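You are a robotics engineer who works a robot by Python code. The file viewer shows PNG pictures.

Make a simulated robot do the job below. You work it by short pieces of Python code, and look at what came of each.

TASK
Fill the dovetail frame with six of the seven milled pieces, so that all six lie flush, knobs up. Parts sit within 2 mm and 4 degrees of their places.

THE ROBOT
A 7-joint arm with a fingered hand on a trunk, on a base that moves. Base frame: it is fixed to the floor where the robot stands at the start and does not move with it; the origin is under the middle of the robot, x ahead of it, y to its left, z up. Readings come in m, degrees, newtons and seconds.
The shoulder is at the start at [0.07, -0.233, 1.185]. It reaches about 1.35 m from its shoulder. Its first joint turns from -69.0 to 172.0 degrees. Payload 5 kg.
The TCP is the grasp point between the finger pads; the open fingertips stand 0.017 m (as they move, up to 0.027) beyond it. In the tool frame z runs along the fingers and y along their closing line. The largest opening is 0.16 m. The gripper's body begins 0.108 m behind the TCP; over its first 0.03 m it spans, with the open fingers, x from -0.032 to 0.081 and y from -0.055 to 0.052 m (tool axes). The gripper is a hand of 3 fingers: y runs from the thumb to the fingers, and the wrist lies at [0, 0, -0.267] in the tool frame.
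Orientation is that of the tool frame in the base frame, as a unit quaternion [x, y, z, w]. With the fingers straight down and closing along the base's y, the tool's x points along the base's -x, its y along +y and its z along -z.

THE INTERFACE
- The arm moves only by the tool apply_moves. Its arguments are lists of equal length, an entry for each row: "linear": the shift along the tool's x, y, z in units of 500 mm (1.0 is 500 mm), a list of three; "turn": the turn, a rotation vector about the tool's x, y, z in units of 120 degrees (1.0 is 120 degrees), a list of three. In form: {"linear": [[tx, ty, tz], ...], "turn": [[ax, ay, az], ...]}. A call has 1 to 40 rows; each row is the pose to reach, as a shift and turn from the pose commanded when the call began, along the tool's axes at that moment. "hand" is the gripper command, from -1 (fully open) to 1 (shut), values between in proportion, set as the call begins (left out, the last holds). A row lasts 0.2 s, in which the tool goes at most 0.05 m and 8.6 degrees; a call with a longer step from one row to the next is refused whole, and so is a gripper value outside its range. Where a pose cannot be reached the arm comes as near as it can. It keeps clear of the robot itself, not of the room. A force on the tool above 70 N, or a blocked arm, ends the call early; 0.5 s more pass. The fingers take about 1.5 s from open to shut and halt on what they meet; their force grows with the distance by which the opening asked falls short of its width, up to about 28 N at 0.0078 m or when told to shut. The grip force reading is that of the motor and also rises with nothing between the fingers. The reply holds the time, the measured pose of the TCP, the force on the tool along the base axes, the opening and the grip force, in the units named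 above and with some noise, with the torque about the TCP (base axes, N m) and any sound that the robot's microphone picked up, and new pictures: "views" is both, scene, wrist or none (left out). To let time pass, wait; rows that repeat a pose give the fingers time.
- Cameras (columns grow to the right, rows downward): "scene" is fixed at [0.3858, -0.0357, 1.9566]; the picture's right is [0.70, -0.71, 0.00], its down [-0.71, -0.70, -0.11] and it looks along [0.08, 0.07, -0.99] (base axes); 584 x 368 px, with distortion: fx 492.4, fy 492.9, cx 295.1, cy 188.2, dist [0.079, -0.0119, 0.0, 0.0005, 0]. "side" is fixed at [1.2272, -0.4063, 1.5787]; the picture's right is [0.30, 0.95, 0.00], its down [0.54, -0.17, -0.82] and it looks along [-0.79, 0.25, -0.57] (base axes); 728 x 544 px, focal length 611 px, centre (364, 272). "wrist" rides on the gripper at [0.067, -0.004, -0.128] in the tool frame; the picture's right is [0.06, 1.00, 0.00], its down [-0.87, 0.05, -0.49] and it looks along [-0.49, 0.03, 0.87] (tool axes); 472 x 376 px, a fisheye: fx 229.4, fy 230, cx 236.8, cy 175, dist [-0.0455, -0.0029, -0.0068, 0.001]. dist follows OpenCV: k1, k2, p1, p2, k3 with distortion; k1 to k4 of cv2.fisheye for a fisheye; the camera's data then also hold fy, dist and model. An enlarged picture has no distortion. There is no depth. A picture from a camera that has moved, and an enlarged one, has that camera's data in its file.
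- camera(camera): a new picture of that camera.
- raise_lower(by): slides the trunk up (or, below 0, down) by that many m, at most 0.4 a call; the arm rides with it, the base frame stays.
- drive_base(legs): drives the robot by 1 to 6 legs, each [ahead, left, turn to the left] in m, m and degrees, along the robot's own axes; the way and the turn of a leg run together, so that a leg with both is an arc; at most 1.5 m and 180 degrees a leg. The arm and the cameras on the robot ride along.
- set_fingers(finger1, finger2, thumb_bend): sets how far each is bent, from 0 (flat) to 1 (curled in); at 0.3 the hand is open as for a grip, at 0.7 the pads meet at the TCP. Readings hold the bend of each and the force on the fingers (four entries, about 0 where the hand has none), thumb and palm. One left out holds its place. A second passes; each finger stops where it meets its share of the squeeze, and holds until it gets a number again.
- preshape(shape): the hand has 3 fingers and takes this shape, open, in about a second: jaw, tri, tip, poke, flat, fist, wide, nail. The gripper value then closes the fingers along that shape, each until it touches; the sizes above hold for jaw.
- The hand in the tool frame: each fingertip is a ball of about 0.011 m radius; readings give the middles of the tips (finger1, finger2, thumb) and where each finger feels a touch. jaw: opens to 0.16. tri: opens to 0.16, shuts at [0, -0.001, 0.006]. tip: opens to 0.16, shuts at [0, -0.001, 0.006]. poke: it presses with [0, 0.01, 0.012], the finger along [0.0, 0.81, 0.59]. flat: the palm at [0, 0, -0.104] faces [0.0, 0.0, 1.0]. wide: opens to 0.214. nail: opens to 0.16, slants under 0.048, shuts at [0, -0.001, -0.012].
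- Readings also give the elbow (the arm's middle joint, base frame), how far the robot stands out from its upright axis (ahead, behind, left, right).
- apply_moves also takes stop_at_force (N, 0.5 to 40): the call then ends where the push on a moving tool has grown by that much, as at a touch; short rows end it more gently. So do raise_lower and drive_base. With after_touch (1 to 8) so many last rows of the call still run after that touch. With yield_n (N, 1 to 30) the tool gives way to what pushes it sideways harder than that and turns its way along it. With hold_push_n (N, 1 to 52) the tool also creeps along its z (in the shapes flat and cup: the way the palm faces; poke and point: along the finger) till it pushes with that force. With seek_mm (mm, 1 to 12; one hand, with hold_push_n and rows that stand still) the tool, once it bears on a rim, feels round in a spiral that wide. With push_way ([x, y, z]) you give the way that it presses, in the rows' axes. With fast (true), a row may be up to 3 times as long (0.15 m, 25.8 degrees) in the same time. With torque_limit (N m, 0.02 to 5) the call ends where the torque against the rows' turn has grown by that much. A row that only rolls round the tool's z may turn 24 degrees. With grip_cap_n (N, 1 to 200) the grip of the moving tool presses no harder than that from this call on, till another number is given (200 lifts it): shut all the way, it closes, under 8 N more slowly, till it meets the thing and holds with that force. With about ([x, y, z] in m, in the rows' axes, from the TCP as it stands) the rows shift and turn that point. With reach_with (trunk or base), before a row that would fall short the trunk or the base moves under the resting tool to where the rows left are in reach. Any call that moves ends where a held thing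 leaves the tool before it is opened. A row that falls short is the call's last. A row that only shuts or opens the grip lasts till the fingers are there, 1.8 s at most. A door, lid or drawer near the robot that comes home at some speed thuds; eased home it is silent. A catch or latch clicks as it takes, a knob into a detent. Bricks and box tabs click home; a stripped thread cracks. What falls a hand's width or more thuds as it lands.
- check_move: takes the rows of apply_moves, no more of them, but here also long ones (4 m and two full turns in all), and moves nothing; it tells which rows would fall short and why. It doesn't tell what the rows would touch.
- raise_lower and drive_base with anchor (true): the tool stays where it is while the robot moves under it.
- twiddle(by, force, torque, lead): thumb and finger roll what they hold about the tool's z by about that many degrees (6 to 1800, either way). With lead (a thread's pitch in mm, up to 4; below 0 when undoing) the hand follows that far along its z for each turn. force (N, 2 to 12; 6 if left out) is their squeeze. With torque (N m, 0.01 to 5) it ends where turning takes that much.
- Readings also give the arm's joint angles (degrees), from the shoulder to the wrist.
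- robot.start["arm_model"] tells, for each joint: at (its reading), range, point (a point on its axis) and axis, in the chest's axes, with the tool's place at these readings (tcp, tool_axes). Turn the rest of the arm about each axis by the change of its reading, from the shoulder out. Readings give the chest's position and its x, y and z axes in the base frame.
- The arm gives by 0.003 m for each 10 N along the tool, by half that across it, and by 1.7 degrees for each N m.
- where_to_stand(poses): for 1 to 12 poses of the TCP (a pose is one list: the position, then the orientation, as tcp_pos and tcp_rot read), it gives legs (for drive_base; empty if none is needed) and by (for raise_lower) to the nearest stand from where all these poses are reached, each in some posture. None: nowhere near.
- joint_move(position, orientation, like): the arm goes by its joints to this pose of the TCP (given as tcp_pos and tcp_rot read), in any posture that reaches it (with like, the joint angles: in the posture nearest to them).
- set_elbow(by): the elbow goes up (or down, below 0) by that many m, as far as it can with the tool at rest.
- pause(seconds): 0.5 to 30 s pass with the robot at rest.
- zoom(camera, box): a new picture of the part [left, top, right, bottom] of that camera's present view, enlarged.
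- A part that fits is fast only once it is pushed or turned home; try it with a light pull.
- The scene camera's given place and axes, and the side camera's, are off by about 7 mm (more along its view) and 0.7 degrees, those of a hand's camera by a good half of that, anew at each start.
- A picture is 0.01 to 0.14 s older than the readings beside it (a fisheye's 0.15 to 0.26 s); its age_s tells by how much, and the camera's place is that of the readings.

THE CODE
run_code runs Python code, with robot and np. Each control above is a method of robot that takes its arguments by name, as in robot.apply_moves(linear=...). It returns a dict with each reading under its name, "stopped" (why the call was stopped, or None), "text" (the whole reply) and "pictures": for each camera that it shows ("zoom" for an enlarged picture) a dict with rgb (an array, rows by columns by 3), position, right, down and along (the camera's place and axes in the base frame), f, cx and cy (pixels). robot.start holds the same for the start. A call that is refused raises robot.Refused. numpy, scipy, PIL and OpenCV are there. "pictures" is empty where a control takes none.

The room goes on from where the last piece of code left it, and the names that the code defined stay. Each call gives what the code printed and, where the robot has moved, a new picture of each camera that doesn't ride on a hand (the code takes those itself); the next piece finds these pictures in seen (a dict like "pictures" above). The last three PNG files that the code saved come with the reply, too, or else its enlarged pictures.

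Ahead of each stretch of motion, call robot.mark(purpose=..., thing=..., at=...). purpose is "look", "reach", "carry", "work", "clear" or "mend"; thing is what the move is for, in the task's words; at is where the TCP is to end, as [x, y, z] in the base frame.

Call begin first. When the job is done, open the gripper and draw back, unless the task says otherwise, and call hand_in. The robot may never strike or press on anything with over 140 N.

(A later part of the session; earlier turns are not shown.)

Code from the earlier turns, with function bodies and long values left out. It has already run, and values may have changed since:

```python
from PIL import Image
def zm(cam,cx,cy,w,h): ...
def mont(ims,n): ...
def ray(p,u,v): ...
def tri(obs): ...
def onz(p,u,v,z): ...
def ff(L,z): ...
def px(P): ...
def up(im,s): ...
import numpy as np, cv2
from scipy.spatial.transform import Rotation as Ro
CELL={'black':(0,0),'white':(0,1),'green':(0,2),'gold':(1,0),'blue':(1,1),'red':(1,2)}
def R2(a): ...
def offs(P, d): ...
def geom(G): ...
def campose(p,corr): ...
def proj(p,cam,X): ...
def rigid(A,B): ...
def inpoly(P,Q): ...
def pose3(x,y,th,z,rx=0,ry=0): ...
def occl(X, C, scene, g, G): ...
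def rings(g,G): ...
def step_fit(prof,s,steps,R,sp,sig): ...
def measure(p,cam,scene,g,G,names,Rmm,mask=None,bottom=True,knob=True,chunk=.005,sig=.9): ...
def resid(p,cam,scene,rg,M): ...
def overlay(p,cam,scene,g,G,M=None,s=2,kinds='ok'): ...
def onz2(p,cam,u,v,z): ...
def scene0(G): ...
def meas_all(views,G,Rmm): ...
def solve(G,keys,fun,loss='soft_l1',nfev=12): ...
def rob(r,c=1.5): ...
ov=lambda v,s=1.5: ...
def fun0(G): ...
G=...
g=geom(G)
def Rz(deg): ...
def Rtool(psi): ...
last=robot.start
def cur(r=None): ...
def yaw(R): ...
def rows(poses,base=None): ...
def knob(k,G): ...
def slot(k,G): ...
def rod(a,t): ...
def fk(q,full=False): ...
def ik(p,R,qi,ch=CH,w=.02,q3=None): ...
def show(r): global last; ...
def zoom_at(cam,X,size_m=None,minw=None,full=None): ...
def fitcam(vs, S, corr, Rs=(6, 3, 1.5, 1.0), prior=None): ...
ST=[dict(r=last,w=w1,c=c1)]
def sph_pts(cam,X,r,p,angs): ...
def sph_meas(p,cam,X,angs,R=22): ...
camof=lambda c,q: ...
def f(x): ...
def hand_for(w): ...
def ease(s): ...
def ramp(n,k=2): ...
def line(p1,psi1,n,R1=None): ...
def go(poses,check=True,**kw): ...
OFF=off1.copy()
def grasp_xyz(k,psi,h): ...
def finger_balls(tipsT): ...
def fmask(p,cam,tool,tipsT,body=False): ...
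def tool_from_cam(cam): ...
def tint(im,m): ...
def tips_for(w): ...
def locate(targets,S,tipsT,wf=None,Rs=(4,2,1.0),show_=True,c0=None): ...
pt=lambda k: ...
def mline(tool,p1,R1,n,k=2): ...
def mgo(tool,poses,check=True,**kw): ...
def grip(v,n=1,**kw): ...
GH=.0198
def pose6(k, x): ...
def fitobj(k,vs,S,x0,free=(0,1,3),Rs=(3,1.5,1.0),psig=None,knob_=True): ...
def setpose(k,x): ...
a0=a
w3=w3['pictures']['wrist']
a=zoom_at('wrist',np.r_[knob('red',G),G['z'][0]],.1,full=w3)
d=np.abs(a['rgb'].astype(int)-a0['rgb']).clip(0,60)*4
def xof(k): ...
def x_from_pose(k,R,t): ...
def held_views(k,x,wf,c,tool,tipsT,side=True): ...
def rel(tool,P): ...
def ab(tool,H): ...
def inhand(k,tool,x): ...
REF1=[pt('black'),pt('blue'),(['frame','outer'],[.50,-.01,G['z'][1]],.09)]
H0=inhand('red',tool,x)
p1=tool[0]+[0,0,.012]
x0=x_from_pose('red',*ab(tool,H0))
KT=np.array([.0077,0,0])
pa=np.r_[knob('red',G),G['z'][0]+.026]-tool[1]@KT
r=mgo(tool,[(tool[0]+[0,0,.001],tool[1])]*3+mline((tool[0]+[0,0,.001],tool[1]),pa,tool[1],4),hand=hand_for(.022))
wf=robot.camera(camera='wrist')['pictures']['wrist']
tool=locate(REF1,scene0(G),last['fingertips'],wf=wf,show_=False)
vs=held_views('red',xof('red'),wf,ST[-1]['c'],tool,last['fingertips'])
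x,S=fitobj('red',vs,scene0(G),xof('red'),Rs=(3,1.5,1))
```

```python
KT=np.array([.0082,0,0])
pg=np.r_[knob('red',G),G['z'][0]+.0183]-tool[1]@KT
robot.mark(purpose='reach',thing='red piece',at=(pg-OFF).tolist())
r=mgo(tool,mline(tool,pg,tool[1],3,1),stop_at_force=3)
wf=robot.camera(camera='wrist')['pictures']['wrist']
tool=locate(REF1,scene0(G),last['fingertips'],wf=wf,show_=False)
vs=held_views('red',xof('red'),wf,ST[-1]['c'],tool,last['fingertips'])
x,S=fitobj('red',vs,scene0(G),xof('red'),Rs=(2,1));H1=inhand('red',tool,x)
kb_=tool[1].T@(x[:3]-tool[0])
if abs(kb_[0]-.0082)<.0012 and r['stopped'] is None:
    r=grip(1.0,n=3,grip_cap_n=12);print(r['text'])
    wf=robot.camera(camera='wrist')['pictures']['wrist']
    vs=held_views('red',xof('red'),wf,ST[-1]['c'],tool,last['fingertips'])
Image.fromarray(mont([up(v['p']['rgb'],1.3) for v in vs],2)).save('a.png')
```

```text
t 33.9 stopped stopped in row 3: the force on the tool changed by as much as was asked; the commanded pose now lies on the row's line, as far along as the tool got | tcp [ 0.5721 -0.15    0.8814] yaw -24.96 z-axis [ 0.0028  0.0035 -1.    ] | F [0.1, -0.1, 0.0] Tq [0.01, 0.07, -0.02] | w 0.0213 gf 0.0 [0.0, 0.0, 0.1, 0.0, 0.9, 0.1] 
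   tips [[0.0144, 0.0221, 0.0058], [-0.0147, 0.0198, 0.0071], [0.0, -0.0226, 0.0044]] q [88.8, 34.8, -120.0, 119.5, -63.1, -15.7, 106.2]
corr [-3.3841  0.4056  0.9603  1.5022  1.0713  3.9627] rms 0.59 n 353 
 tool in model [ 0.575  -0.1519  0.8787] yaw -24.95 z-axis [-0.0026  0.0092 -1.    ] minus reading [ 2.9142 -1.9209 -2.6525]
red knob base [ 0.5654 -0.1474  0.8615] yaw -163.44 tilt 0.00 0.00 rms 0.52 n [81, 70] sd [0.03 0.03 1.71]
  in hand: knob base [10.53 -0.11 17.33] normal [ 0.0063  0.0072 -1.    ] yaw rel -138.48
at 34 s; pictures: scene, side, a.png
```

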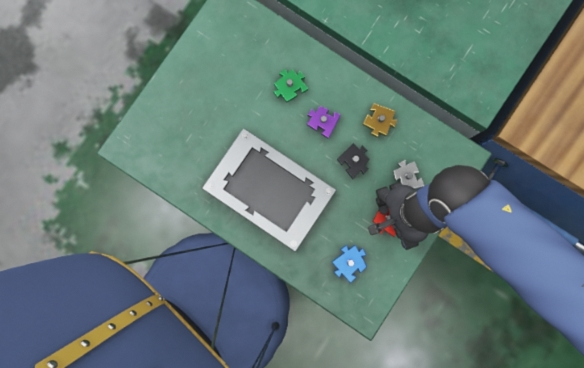

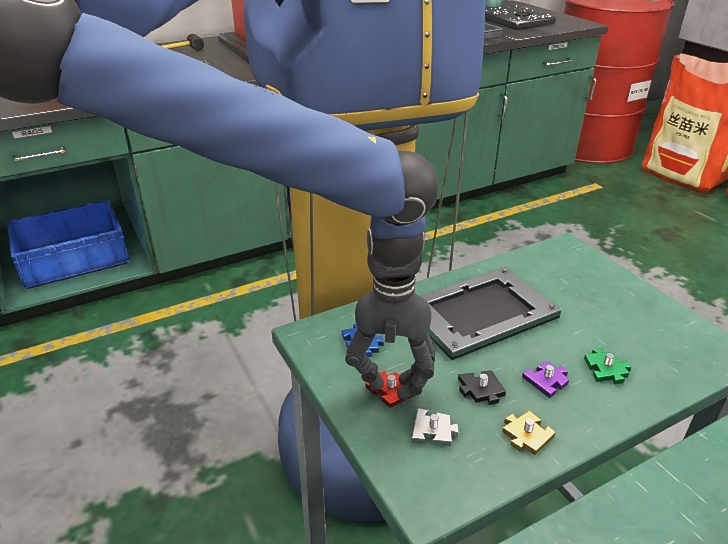

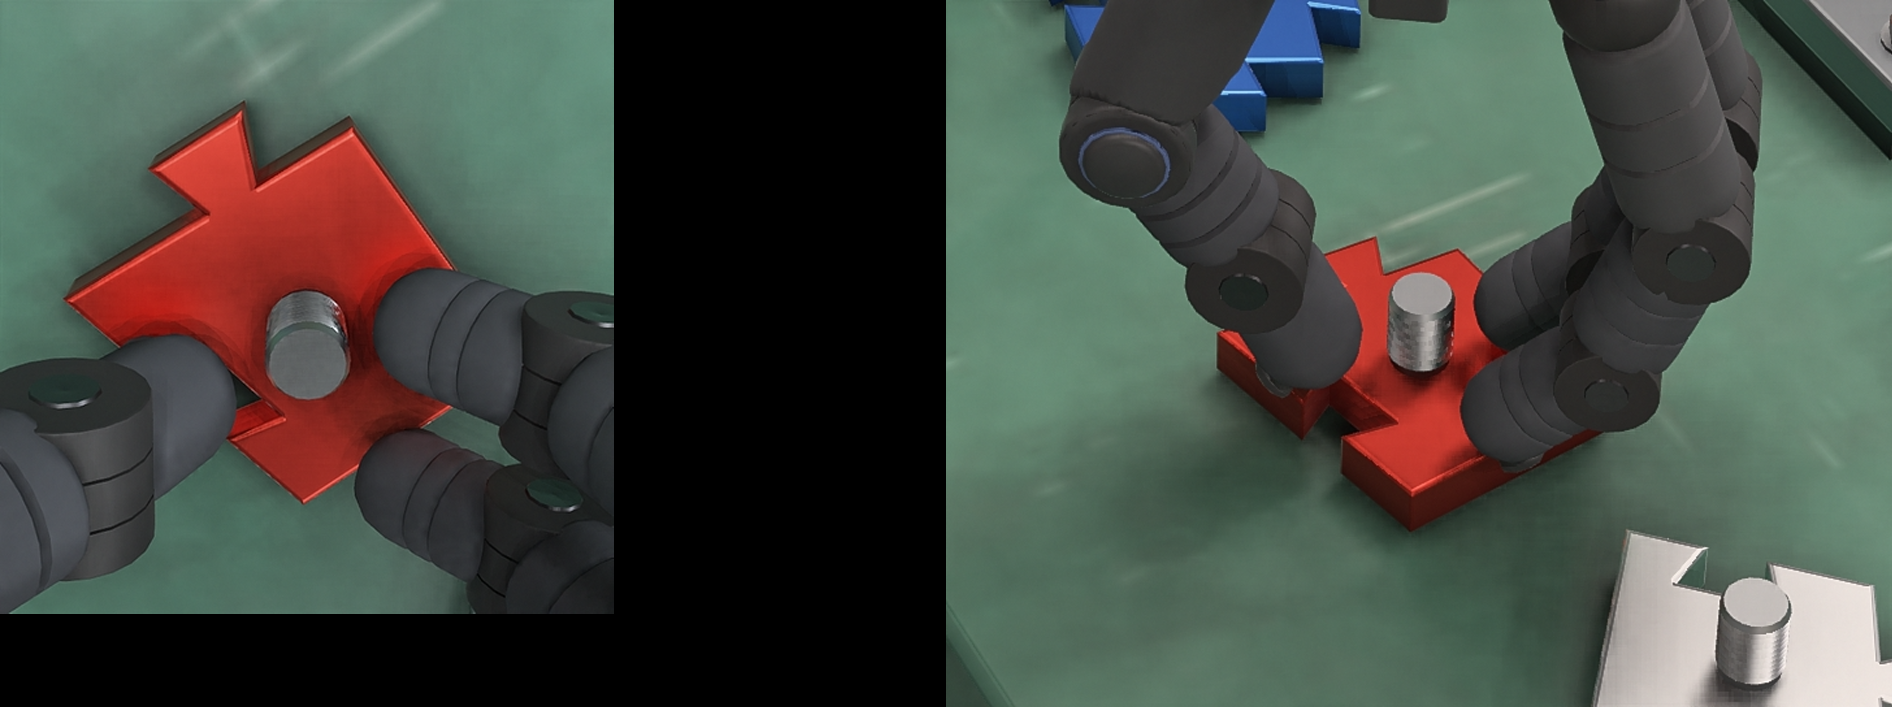

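```python
def settle(poses,n=2): return poses+[poses[-1]]*n
pg=np.r_[knob('red',G),G['z'][0]+.0185]-tool[1]@KT
r=mgo(tool,settle([(pg,tool[1])],2))
wf=robot.camera(camera='wrist')['pictures']['wrist']
tool=locate(REF1,scene0(G),last['fingertips'],wf=wf,show_=False)
vs=held_views('red',xof('red'),wf,ST[-1]['c'],tool,last['fingertips'])
x,S=fitobj('red',vs,scene0(G),xof('red'),Rs=(2,1));H1=inhand('red',tool,x)
kb_=tool[1].T@(x[:3]-tool[0])
if abs(kb_[0]-.0082)<.0012 and r['stopped'] is None:
    r=grip(1.0,n=3,grip_cap_n=12);print(r['text'])
    wf=robot.camera(camera='wrist')['pictures']['wrist']
    vs=held_views('red',xof('red'),wf,ST[-1]['c'],tool,last['fingertips'])
Image.fromarray(mont([up(v['p']['rgb'],1.3) for v in vs],2)).save('a.png')
```

```text
t 34.6 stopped None | tcp [ 0.5698 -0.1493  0.8816] yaw -24.96 z-axis [ 0.0009  0.0039 -1.    ] | F [0.1, 0.4, 1.5] Tq [0.0, 0.02, 0.01] | w 0.0223 gf 0.0 [0.0, 0.0, 0.1, 0.0, 0.0, 0.1] 
   tips [[0.0144, 0.0221, 0.0058], [-0.0147, 0.0198, 0.0071], [0.0, -0.0226, 0.0044]] q [88.8, 34.7, -119.9, 119.8, -63.2, -15.9, 106.6]
corr [-2.9094 -1.6226 -0.4448 -1.4659  1.4622  2.481 ] rms 0.54 n 357 
 tool in model [ 0.5721 -0.1506  0.8795] yaw -24.97 z-axis [-0.0007  0.0102 -0.9999] minus reading [ 2.336  -1.2712 -2.1256]
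red knob base [ 0.5654 -0.1474  0.8615] yaw -163.42 tilt 0.00 0.00 rms 0.55 n [77, 74] sd [0.03 0.04 1.73]
  in hand: knob base [ 7.37 -0.17 18.02] normal [ 0.0049  0.0089 -0.9999] yaw rel -138.45
t 36.3 stopped None | tcp [ 0.5699 -0.1493  0.8817] yaw -24.96 z-axis [ 0.0013  0.0059 -1.    ] | F [-0.8, -0.3, -0.6] Tq [0.1, -0.02, 0.0] | w 0.0026 gf 12.1 [8.4, 0.0, 0.1, 0.0, 9.0, 0.0] 
   tips [[0.0149, 0.015, 0.0068], [-0.015, 0.0026, 0.0024], [0.0, -0.012, 0.0035]] q [88.8, 34.8, -119.9, 119.8, -63.2, -15.8, 106.5]
clock: 36.3
tcp_pos: [0.5699, -0.1493, 0.8817]
tcp_rot: [0.216, 0.976, 0.003, 0.0]
wrist_force: [-0.8, -0.3, -0.6]
mean force: [-0.13, -0.2, 0.19]
ft_torque: [0.1, -0.02, 0.0]
gripper_width: 0.0026
gripper_force: 12.1
shape: tip
bend: [0.68, 0.73, 0.69]
finger forces: [8.4, 0.0, 0.1, 0.0, 9.0, 0.0]
fingertips: [[0.0149, 0.015, 0.0068], [-0.015, 0.0026, 0.0024], [0.0, -0.012, 0.0035]]
touch: [[0.0118, 0.0081, 0.007], -, [0.004, -0.0039, 0.0033]]
joint angles: [88.8, 34.8, -119.9, 119.8, -63.2, -15.8, 106.5]
elbow: [0.5497, -0.5261, 1.4354]
joints allow a turn about the tool's z of: [70.0, -280.0]
trunk travel left (down, up): [-0.855, 0.085]
robot x, y, heading: [-0.0008, 0.0009, -0.4]
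stands out: [0.662, 0.28, 0.28, 0.626]
chest position: [0.0071, -0.0061, 1.4637]
chest axes: [[1.0, 0.0, -0.0044], [0.0, 1.0, 0.0036], [0.0044, -0.0036, 1.0]]
at 36 s; pictures: scene, side, a.png
```

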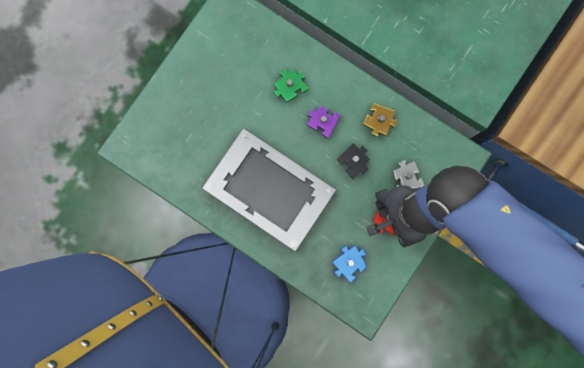

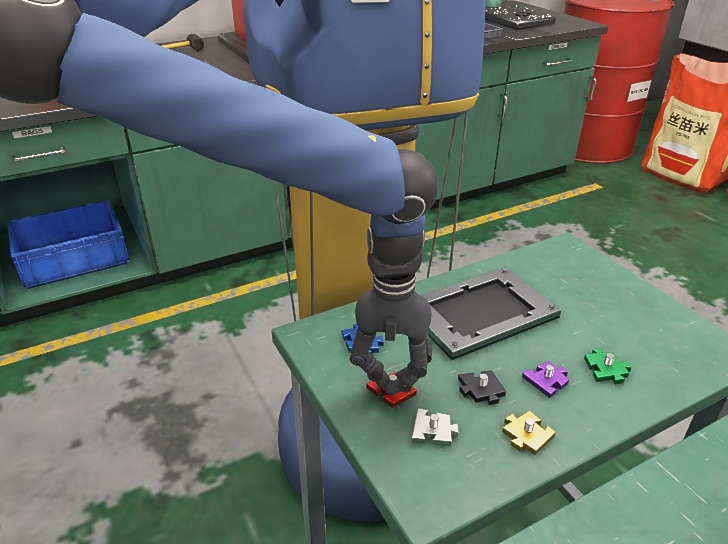

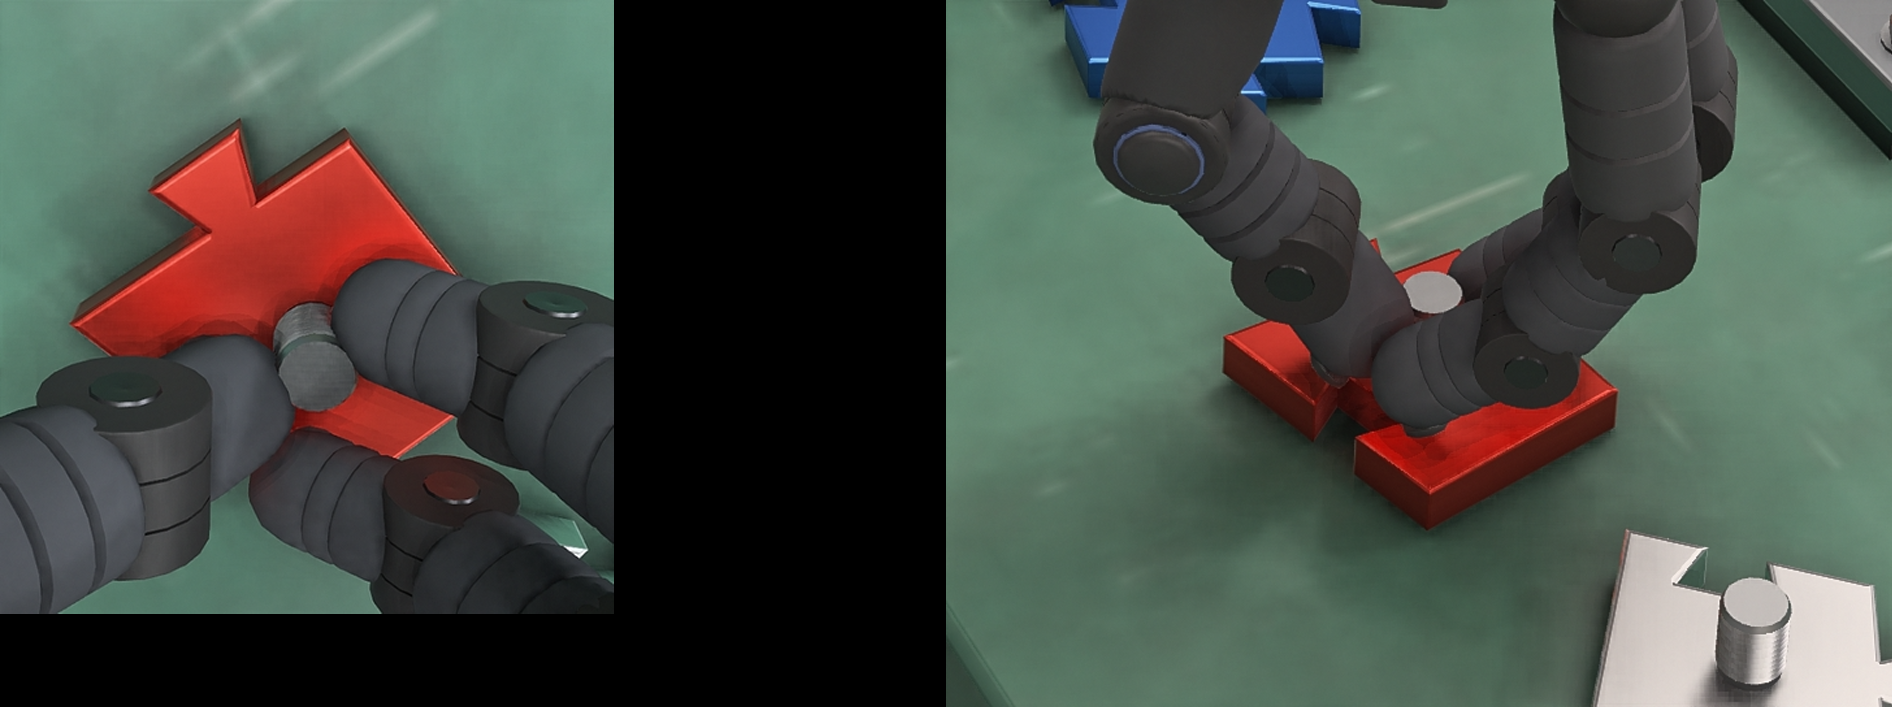

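```python
wf=robot.camera(camera='wrist')['pictures']['wrist']
tool=locate(REF1,scene0(G),last['fingertips'],wf=wf,show_=False)
vs=held_views('red',xof('red'),wf,ST[-1]['c'],tool,last['fingertips'])
x,S=fitobj('red',vs,scene0(G),xof('red'),free=range(6),Rs=(4,2,1,1));H0=inhand('red',tool,x)
robot.mark(purpose='carry',thing='red piece',at=(np.r_[slot('red',G),G['z'][1]+.018]-OFF).tolist())
p1=tool[0]+[0,0,.012]
r=mgo(tool,settle(mline(tool,p1,tool[1],3,1),3));print(r['text'])
wf=robot.camera(camera='wrist')['pictures']['wrist']
tool=locate(REF1,scene0(G),last['fingertips'],wf=wf,show_=False)
x0=x_from_pose('red',*ab(tool,H0))
vs=held_views('red',x0,wf,ST[-1]['c'],tool,last['fingertips'])
x,S=fitobj('red',vs,scene0(G),x0,free=range(6),Rs=(4,2,1,1));H1=inhand('red',tool,x)
Image.fromarray(mont([overlay(v['p'],v['cam'],S,g,G,v['M'],1.3) for v in vs],2)).save('a.png')
```

```text
corr [-2.7908 -1.6598 -0.4075 -2.1429  1.1557  2.2575] rms 0.53 n 373 
 tool in model [ 0.5722 -0.1506  0.8796] yaw -24.98 z-axis [-0.0004  0.0107 -0.9999] minus reading [ 2.308  -1.2975 -2.0665]
red knob base [ 0.5662 -0.1459  0.8618] yaw -160.61 tilt -1.05 0.07 rms 0.42 n [46, 77] sd [0.05 0.07 0.07 1.98 4.   3.96]
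  in hand: knob base [ 7.31  1.55 17.88] normal [ 0.0115  0.0267 -0.9996] yaw rel -135.64
t 37.6 stopped None | tcp [ 0.5694 -0.1477  0.8925] yaw -24.96 z-axis [ 0.0028  0.0035 -1.    ] | F [-0.4, 0.7, -1.8] Tq [-0.03, 0.0, -0.02] | w 0.0026 gf 12.3 [8.2, 0.0, 0.0, 0.0, 9.4, 0.0] 
   tips [[0.0149, 0.015, 0.0068], [-0.0152, 0.0024, 0.0027], [0.0, -0.012, 0.0035]] q [89.6, 34.9, -119.4, 120.7, -64.1, -15.2, 107.4]
clock: 37.6
tcp_pos: [0.5694, -0.1477, 0.8925]
tcp_rot: [0.216, 0.976, 0.002, 0.001]
wrist_force: [-0.4, 0.7, -1.8]
mean force: [-0.41, -0.36, -1.13]
ft_torque: [-0.03, 0.0, -0.02]
gripper_width: 0.0026
gripper_force: 12.3
shape: tip
bend: [0.68, 0.73, 0.69]
finger forces: [8.2, 0.0, 0.0, 0.0, 9.4, 0.0]
fingertips: [[0.0149, 0.015, 0.0068], [-0.0152, 0.0024, 0.0027], [0.0, -0.012, 0.0035]]
touch: [[0.0108, 0.0084, 0.0063], -, [0.0031, -0.0044, 0.0058]]
joint angles: [89.6, 34.9, -119.4, 120.7, -64.1, -15.2, 107.4]
elbow: [0.5485, -0.5264, 1.4417]
joints allow a turn about the tool's z of: [60.0, -280.0]
trunk travel left (down, up): [-0.855, 0.085]
robot x, y, heading: [-0.0008, 0.0009, -0.4]
stands out: [0.66, 0.28, 0.28, 0.627]
chest position: [0.0073, -0.0061, 1.4637]
chest axes: [[1.0, 0.0, -0.0045], [0.0, 1.0, 0.0036], [0.0045, -0.0036, 1.0]]
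corr [-3.5913 -1.2626 -0.8087 -0.9381  2.3172  2.2673] rms 0.51 n 416 
 tool in model [ 0.5718 -0.1493  0.8917] yaw -24.97 z-axis [ 0.0007  0.0091 -1.    ] minus reading [ 2.3914 -1.6017 -0.8161]
red knob base [ 0.5659 -0.1451  0.8734] yaw -159.57 tilt -3.24 -0.08 rms 0.39 n [49, 76] sd [0.05 0.07 0.07 1.93 3.72 3.8 ]
  in hand: knob base [ 7.02  1.13 18.3 ] normal [ 0.0283  0.059  -0.9979] yaw rel -134.60
at 38 s; pictures: scene, side, a.png
```

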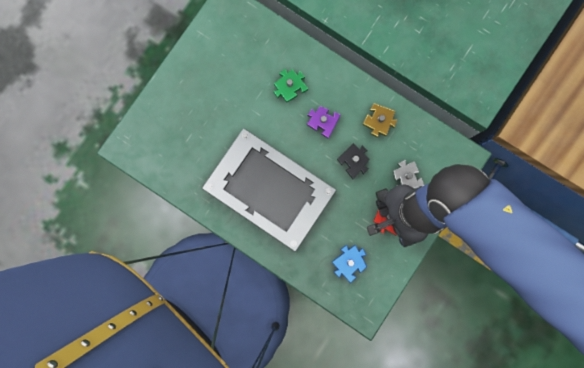

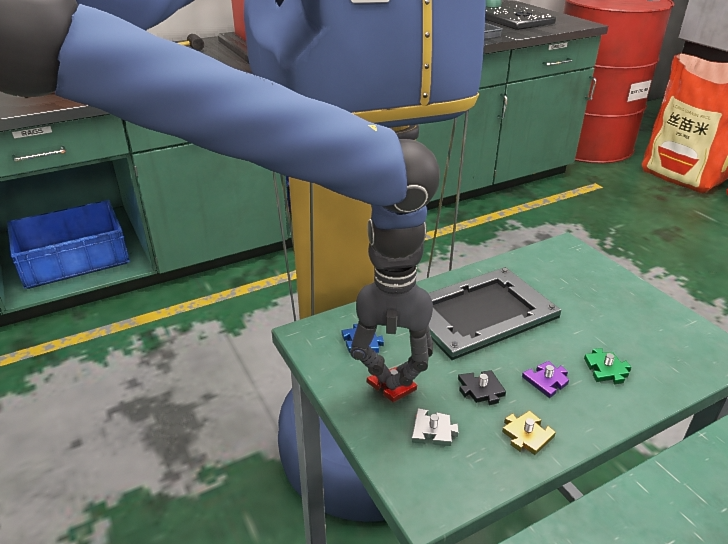

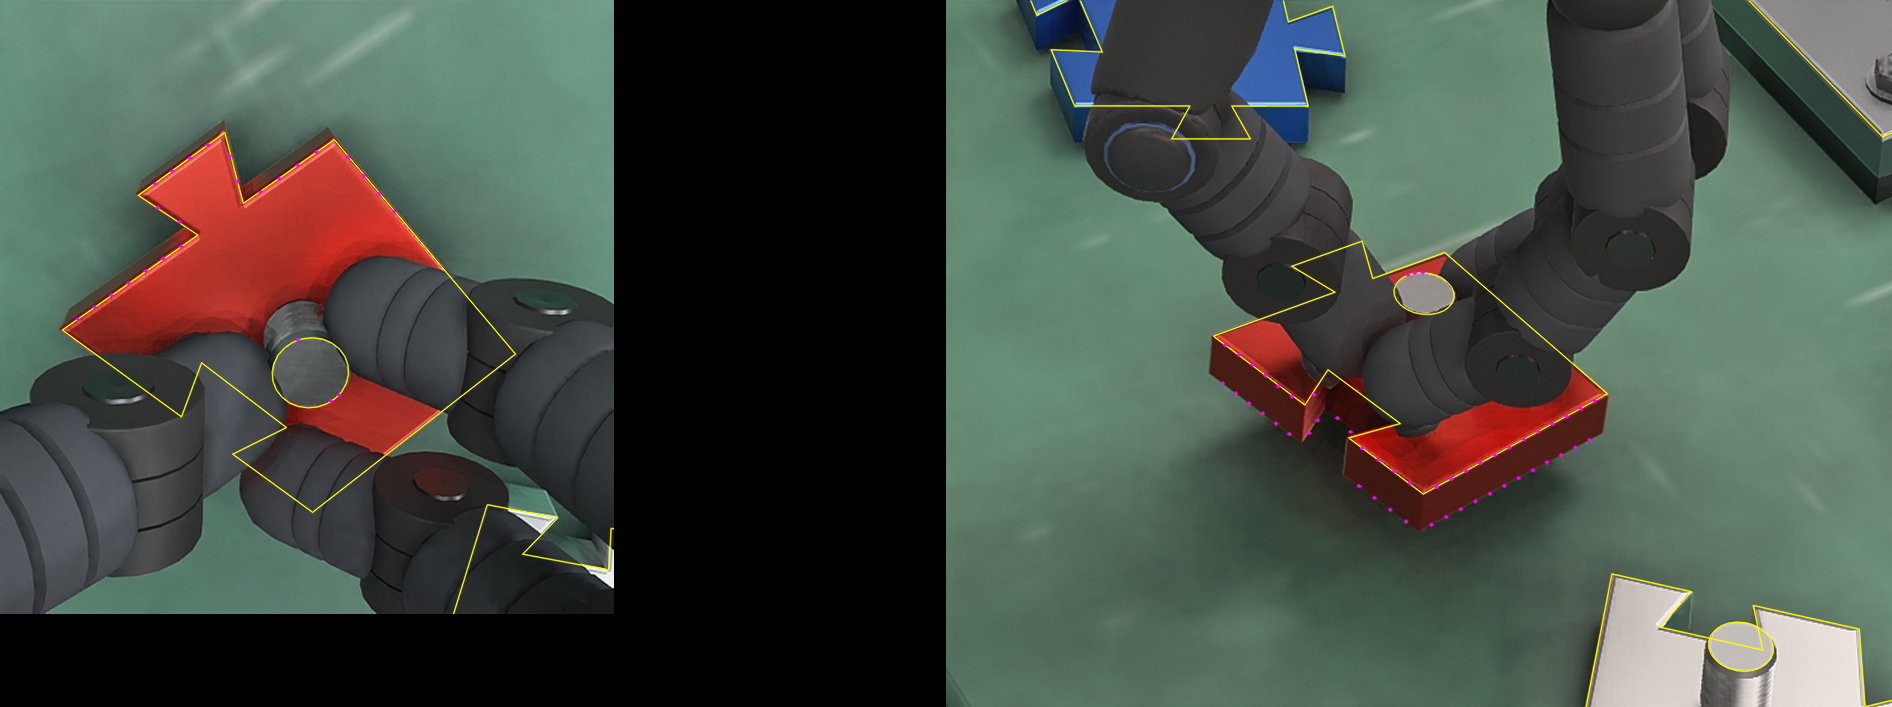

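```python
def goal_pose(k,dz,dxy=(0,0),dth=0):
    return pose6(k,np.r_[slot(k,G)+dxy,G['z'][1]+dz,G['pframe'][2]+dth,0,0])
def tool_for(P,H):
    R=P[0]@H[0].T;return P[1]-R@H[1],R
def split(R):
    psi=yaw(R);return psi,Ro.from_matrix(Rtool(psi).T@R).as_rotvec()
def arc(tool,goal,dpsi,zc,n=None,up_=.22,dn=.25,lag=.1,lead=.12):
    psi0,t0=split(tool[1]);psi1,t1=split(goal[1]);psi1+=360*np.round((psi0+dpsi-psi1)/360)
    D=np.linalg.norm(goal[0][:2]-tool[0][:2])
    n=n or int(max(abs(psi1-psi0)/8.2+3,D/.026+4,9))
    sr=ramp(n,2);out=[]
    for i in range(n):
        u=(i+1)/n;s=ease(np.clip((u-lag)/(1-lag-lead),0,1))
        z=tool[0][2]+(zc-tool[0][2])*ease(min(1,u/up_))+(goal[0][2]-zc)*ease(np.clip((u-1+dn)/dn,0,1))
        xy=tool[0][:2]+(goal[0][:2]-tool[0][:2])*s
        out.append((np.r_[xy,z],Rtool(psi0+(psi1-psi0)*sr[i])@Ro.from_rotvec(t0+(t1-t0)*sr[i]).as_matrix()))
    return out
goal=tool_for(goal_pose('red',.012+.007),H1);print(goal[0],yaw(goal[1]),goal[1][:,2])
path=settle(arc(tool,goal,171,.927),3)
print(np.array([np.r_[p,yaw(R)] for p,R in path]))
r=mgo(tool,path)
PLACED={}
def scene_now(excl=()):
    S={k:pose3(*G['p'+k],G['z'][0]) for k in CELL if k not in PLACED and k not in excl}
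    S['frame']=pose3(*G['pframe'],G['z'][1])
    for k,x in PLACED.items():
        if k not in excl: S[k]=pose6(k,x)
    return S
def fpt(a,b): return np.r_[G['pframe'][:2]+R2(G['pframe'][2])@[a,b],G['z'][1]]
wf=robot.camera(camera='wrist')['pictures']['wrist']
Image.fromarray(up(wf['rgb'],2)).save('b.png')
S=scene_now(['red']);S['red']=ab(goal,H1)
FR=['frame','outer']
tool=locate([(FR,fpt(-.04,-.08),.11),(FR,fpt(.04,-.08),.11),(FR,fpt(.04,.03),.11),(FR,fpt(-.04,.05),.11)],S,last['fingertips'],wf=wf)
print('vs goal',(tool[0]-goal[0])*1e3,yaw(tool[1])-yaw(goal[1]))
```

```text
[0.4063 0.0286 0.9065] 145.62054199380637 [-0.0099 -0.0647 -0.9979]
[[  0.5718  -0.1493   0.8953 -22.2611]
 [  0.5718  -0.1493   0.9039 -16.8456]
 [  0.5711  -0.1485   0.9142  -8.7223]
 [  0.5676  -0.1448   0.923   -0.599 ]
 [  0.5617  -0.1384   0.927    7.5243]
 [  0.5536  -0.1297   0.927   15.6476]
 [  0.5437  -0.1191   0.927   23.7709]
 [  0.5323  -0.1068   0.927   31.8942]
 [  0.5198  -0.0934   0.927   40.0175]
 [  0.5065  -0.0791   0.927   48.1409]
 [  0.4928  -0.0643   0.927   56.2642]
 [  0.479   -0.0495   0.927   64.3875]
 [  0.4654  -0.0349   0.927   72.5108]
 [  0.4524  -0.021    0.927   80.6341]
 [  0.4404  -0.008    0.927   88.7574]
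 [  0.4296   0.0035   0.927   96.8807]
 [  0.4205   0.0133   0.927  105.004 ]
 [  0.4134   0.021    0.926  113.1273]
 [  0.4085   0.0262   0.9225 121.2506]
 [  0.4064   0.0286   0.9174 129.3739]
 [  0.4063   0.0286   0.9122 137.4972]
 [  0.4063   0.0286   0.9081 142.9128]
 [  0.4063   0.0286   0.9065 145.6205]
 [  0.4063   0.0286   0.9065 145.6205]
 [  0.4063   0.0286   0.9065 145.6205]
 [  0.4063   0.0286   0.9065 145.6205]]
t 42.9 stopped None | tcp [0.4052 0.0304 0.9074] yaw 145.20 z-axis [-0.0045 -0.0677 -0.9977] | F [0.3, -0.8, -1.6] Tq [0.02, -0.03, -0.01] | w 0.002 gf 11.9 [9.1, 0.0, 0.0, 0.1, 9.9, 0.0] 
   tips [[0.015, 0.014, 0.0079], [-0.0152, 0.0024, 0.0027], [-0.0004, -0.0132, 0.0045]] q [92.5, 3.7, -124.0, 128.8, -64.5, -16.3, -24.7]
corr [  3.9016  -2.5962  -2.952    9.325  -10.1897  -4.7503] rms 0.67 n 470 
 tool in model [0.4053 0.0268 0.9059] yaw 145.24 z-axis [ 0.01   -0.0664 -0.9977] minus reading [ 0.1122 -3.5836 -1.5468]
vs goal [-0.9701 -1.833  -0.6325] -0.3809720327248556
at 43 s; pictures: scene, side, b.png, a.png
```

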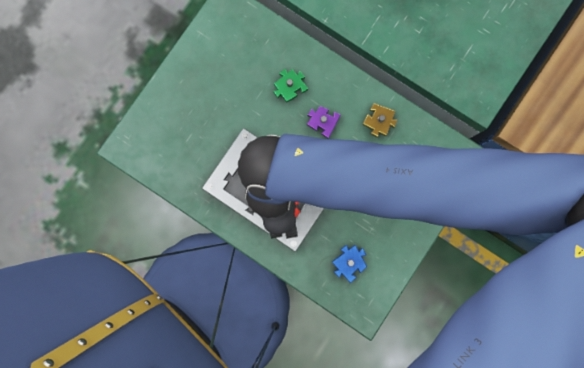

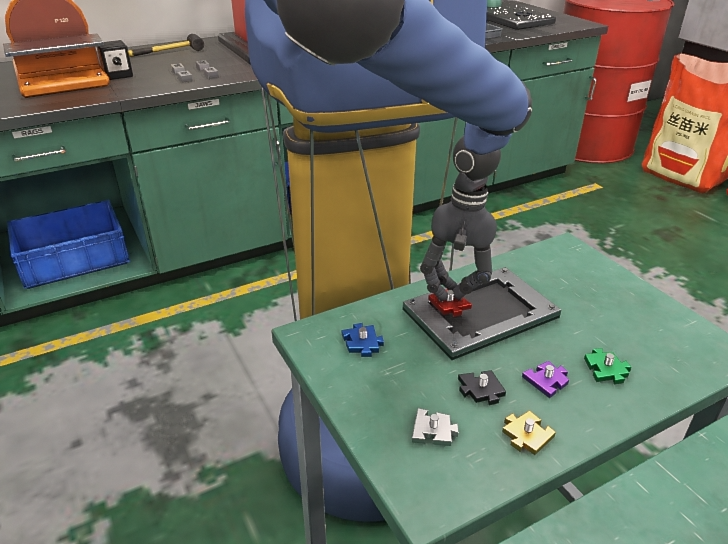

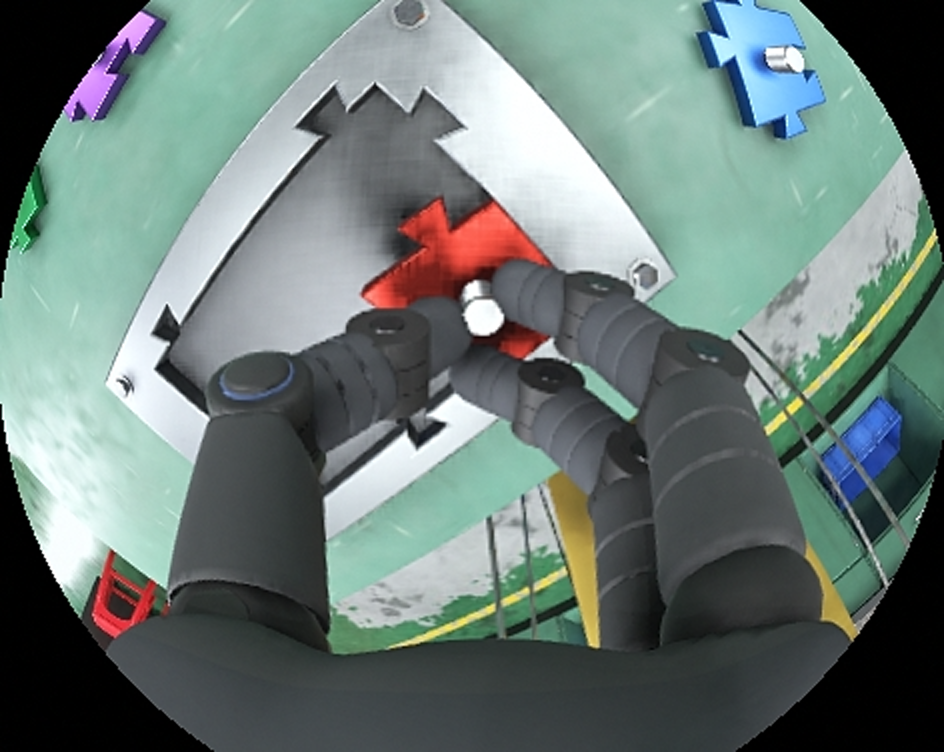

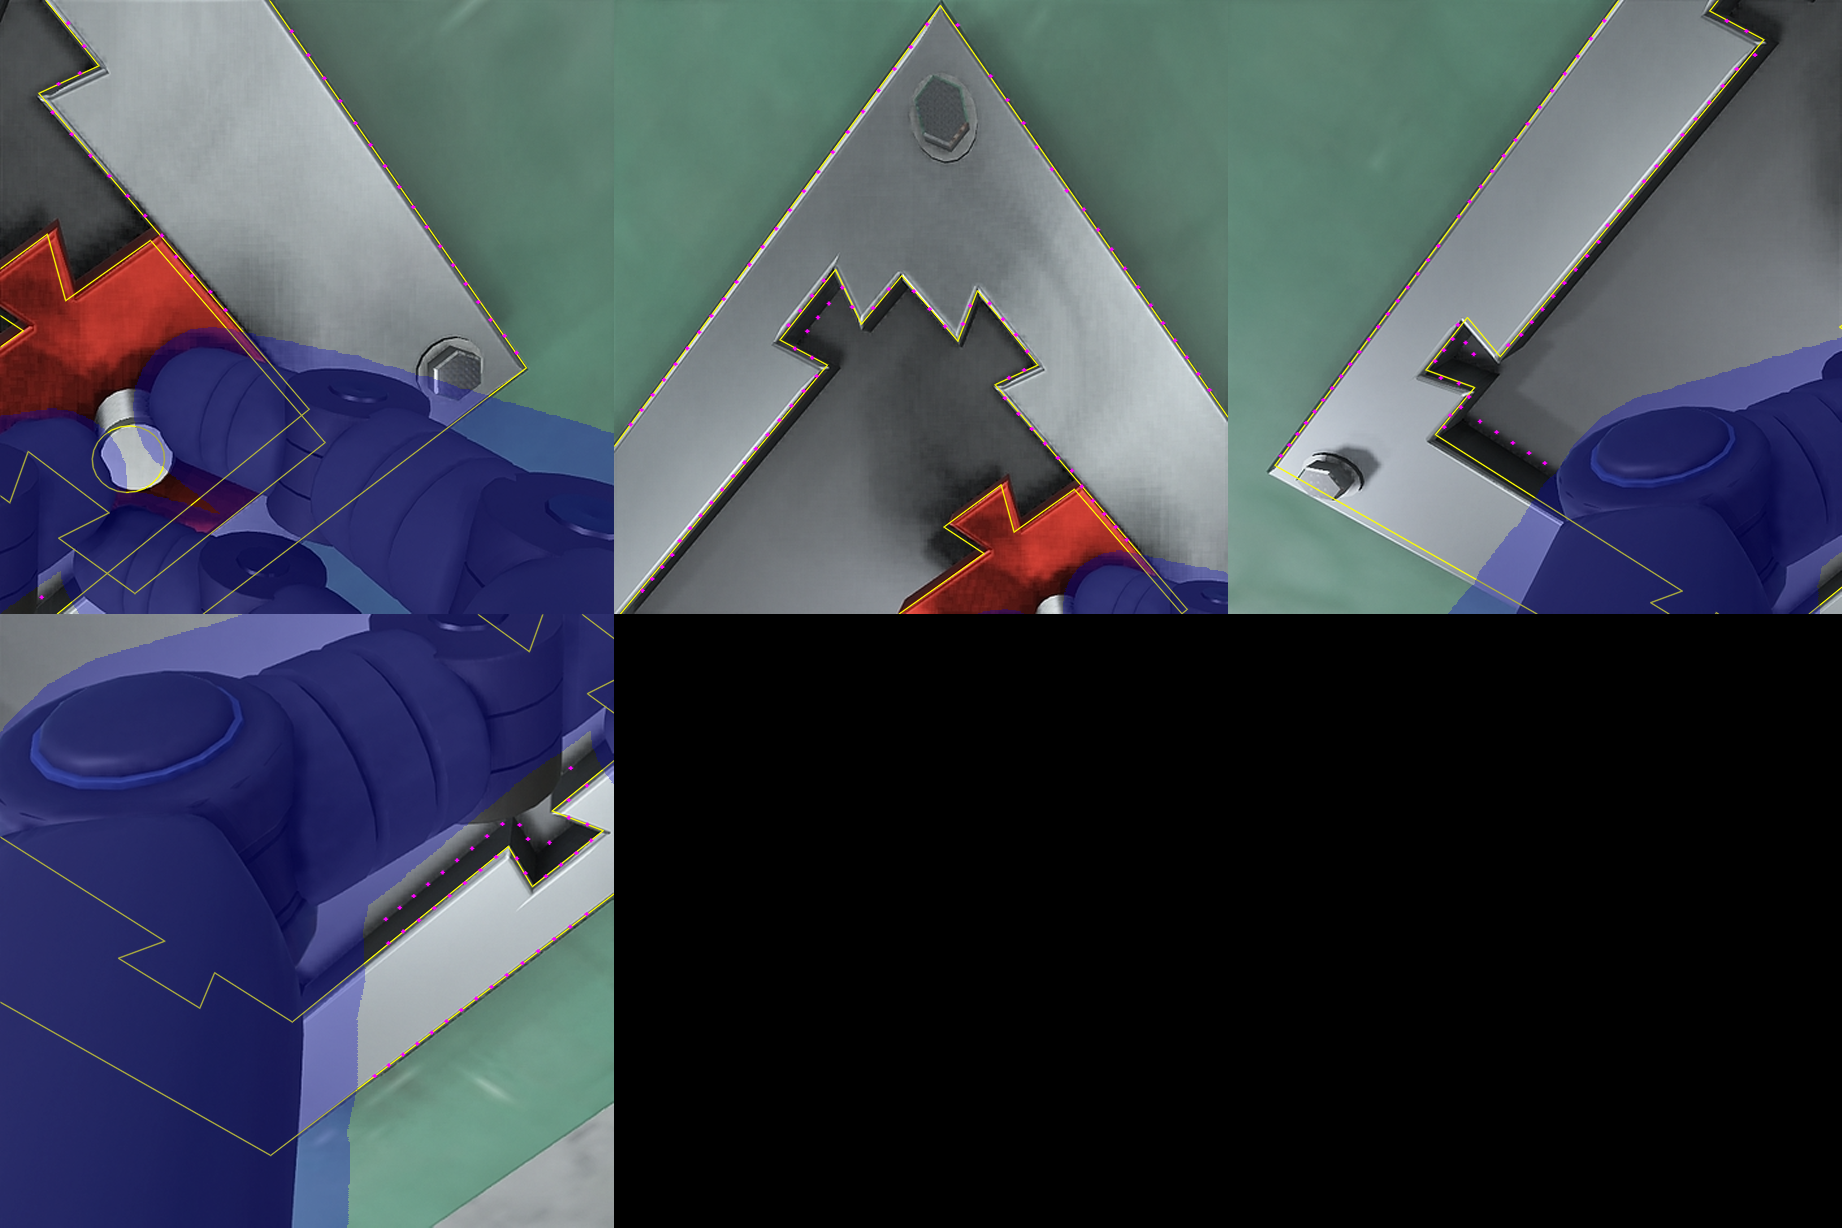

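```python
def refit(S,Rs=(4,3,2,1.5,1),add=()):
    st=ST[-1];vs=st['vs']
    for nm,X,sz in add:
        v=dict(p=zoom_at('wrist',np.array(X),sz,full=st['w']),names=nm);vs.append(v)
    for v in vs:
        cam=campose(v['p'],st['c']);v['mask']=fmask(v['p'],cam,tool_from_cam(cam),last['fingertips'])
    c,e,n,sd=fitcam(vs,S,st['c'],Rs=Rs);st['c']=c;tool=tool_from_cam(campose(st['w'],c));st['tool']=tool
    print('corr',c*1e3,'rms %.2f n %d'%(e,n),'\n tool in model',tool[0],'yaw %.2f'%yaw(tool[1]),'z-axis',tool[1][:,2],'minus reading',(tool[0]-cur()[0])*1e3)
    Image.fromarray(mont([overlay(v['p'],campose(v['p'],c),S,g,G,v['M'],1.3) for v in vs],3)).save('a.png')
    return tool
tool=refit(S,add=[pt('blue')])
def report(k,x):
    d=R2(G['pframe'][2]).T@(x[:2]-slot(k,G))
    print('  %s off its place: a %.2f b %.2f mm, top %.2f mm over the frame, turn %.2f, tilt %.2f %.2f'%(k,d[0]*1e3,d[1]*1e3,(x[2]-G['z'][1])*1e3,(np.degrees(x[3]-G['pframe'][2])+180)%360-180,*np.degrees(x[4:])))
x0=x_from_pose('red',*ab(tool,H1))
vs=held_views('red',x0,wf,ST[-1]['c'],tool,last['fingertips'])
x,S=fitobj('red',vs,S,x0,free=range(6),Rs=(4,2,1,1));H2=inhand('red',tool,x);report('red',x)
Image.fromarray(mont([overlay(v['p'],v['cam'],S,g,G,v['M'],1.4) for v in vs],2)).save('b.png')
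```

```text
corr [ 1.2737 -6.6979 -3.8033 -9.526   1.7851  0.7178] rms 0.65 n 618 
 tool in model [0.4071 0.0267 0.9059] yaw 145.26 z-axis [-0.0129 -0.0679 -0.9976] minus reading [ 1.8731 -3.6598 -1.5067]
red knob base [0.4125 0.021  0.8876] yaw 10.81 tilt -0.97 0.47 rms 0.56 n [48, 84] sd [0.07 0.13 0.16 3.16 4.05 5.12]
  in hand: knob base [ 7.23  0.5  18.54] normal [ 0.0252  0.0445 -0.9987] yaw rel -134.45
  red off its place: a 0.91 b -1.83 mm, top 18.15 mm over the frame, turn -0.21, tilt -0.97 0.47
at 43 s; pictures: a.png
```

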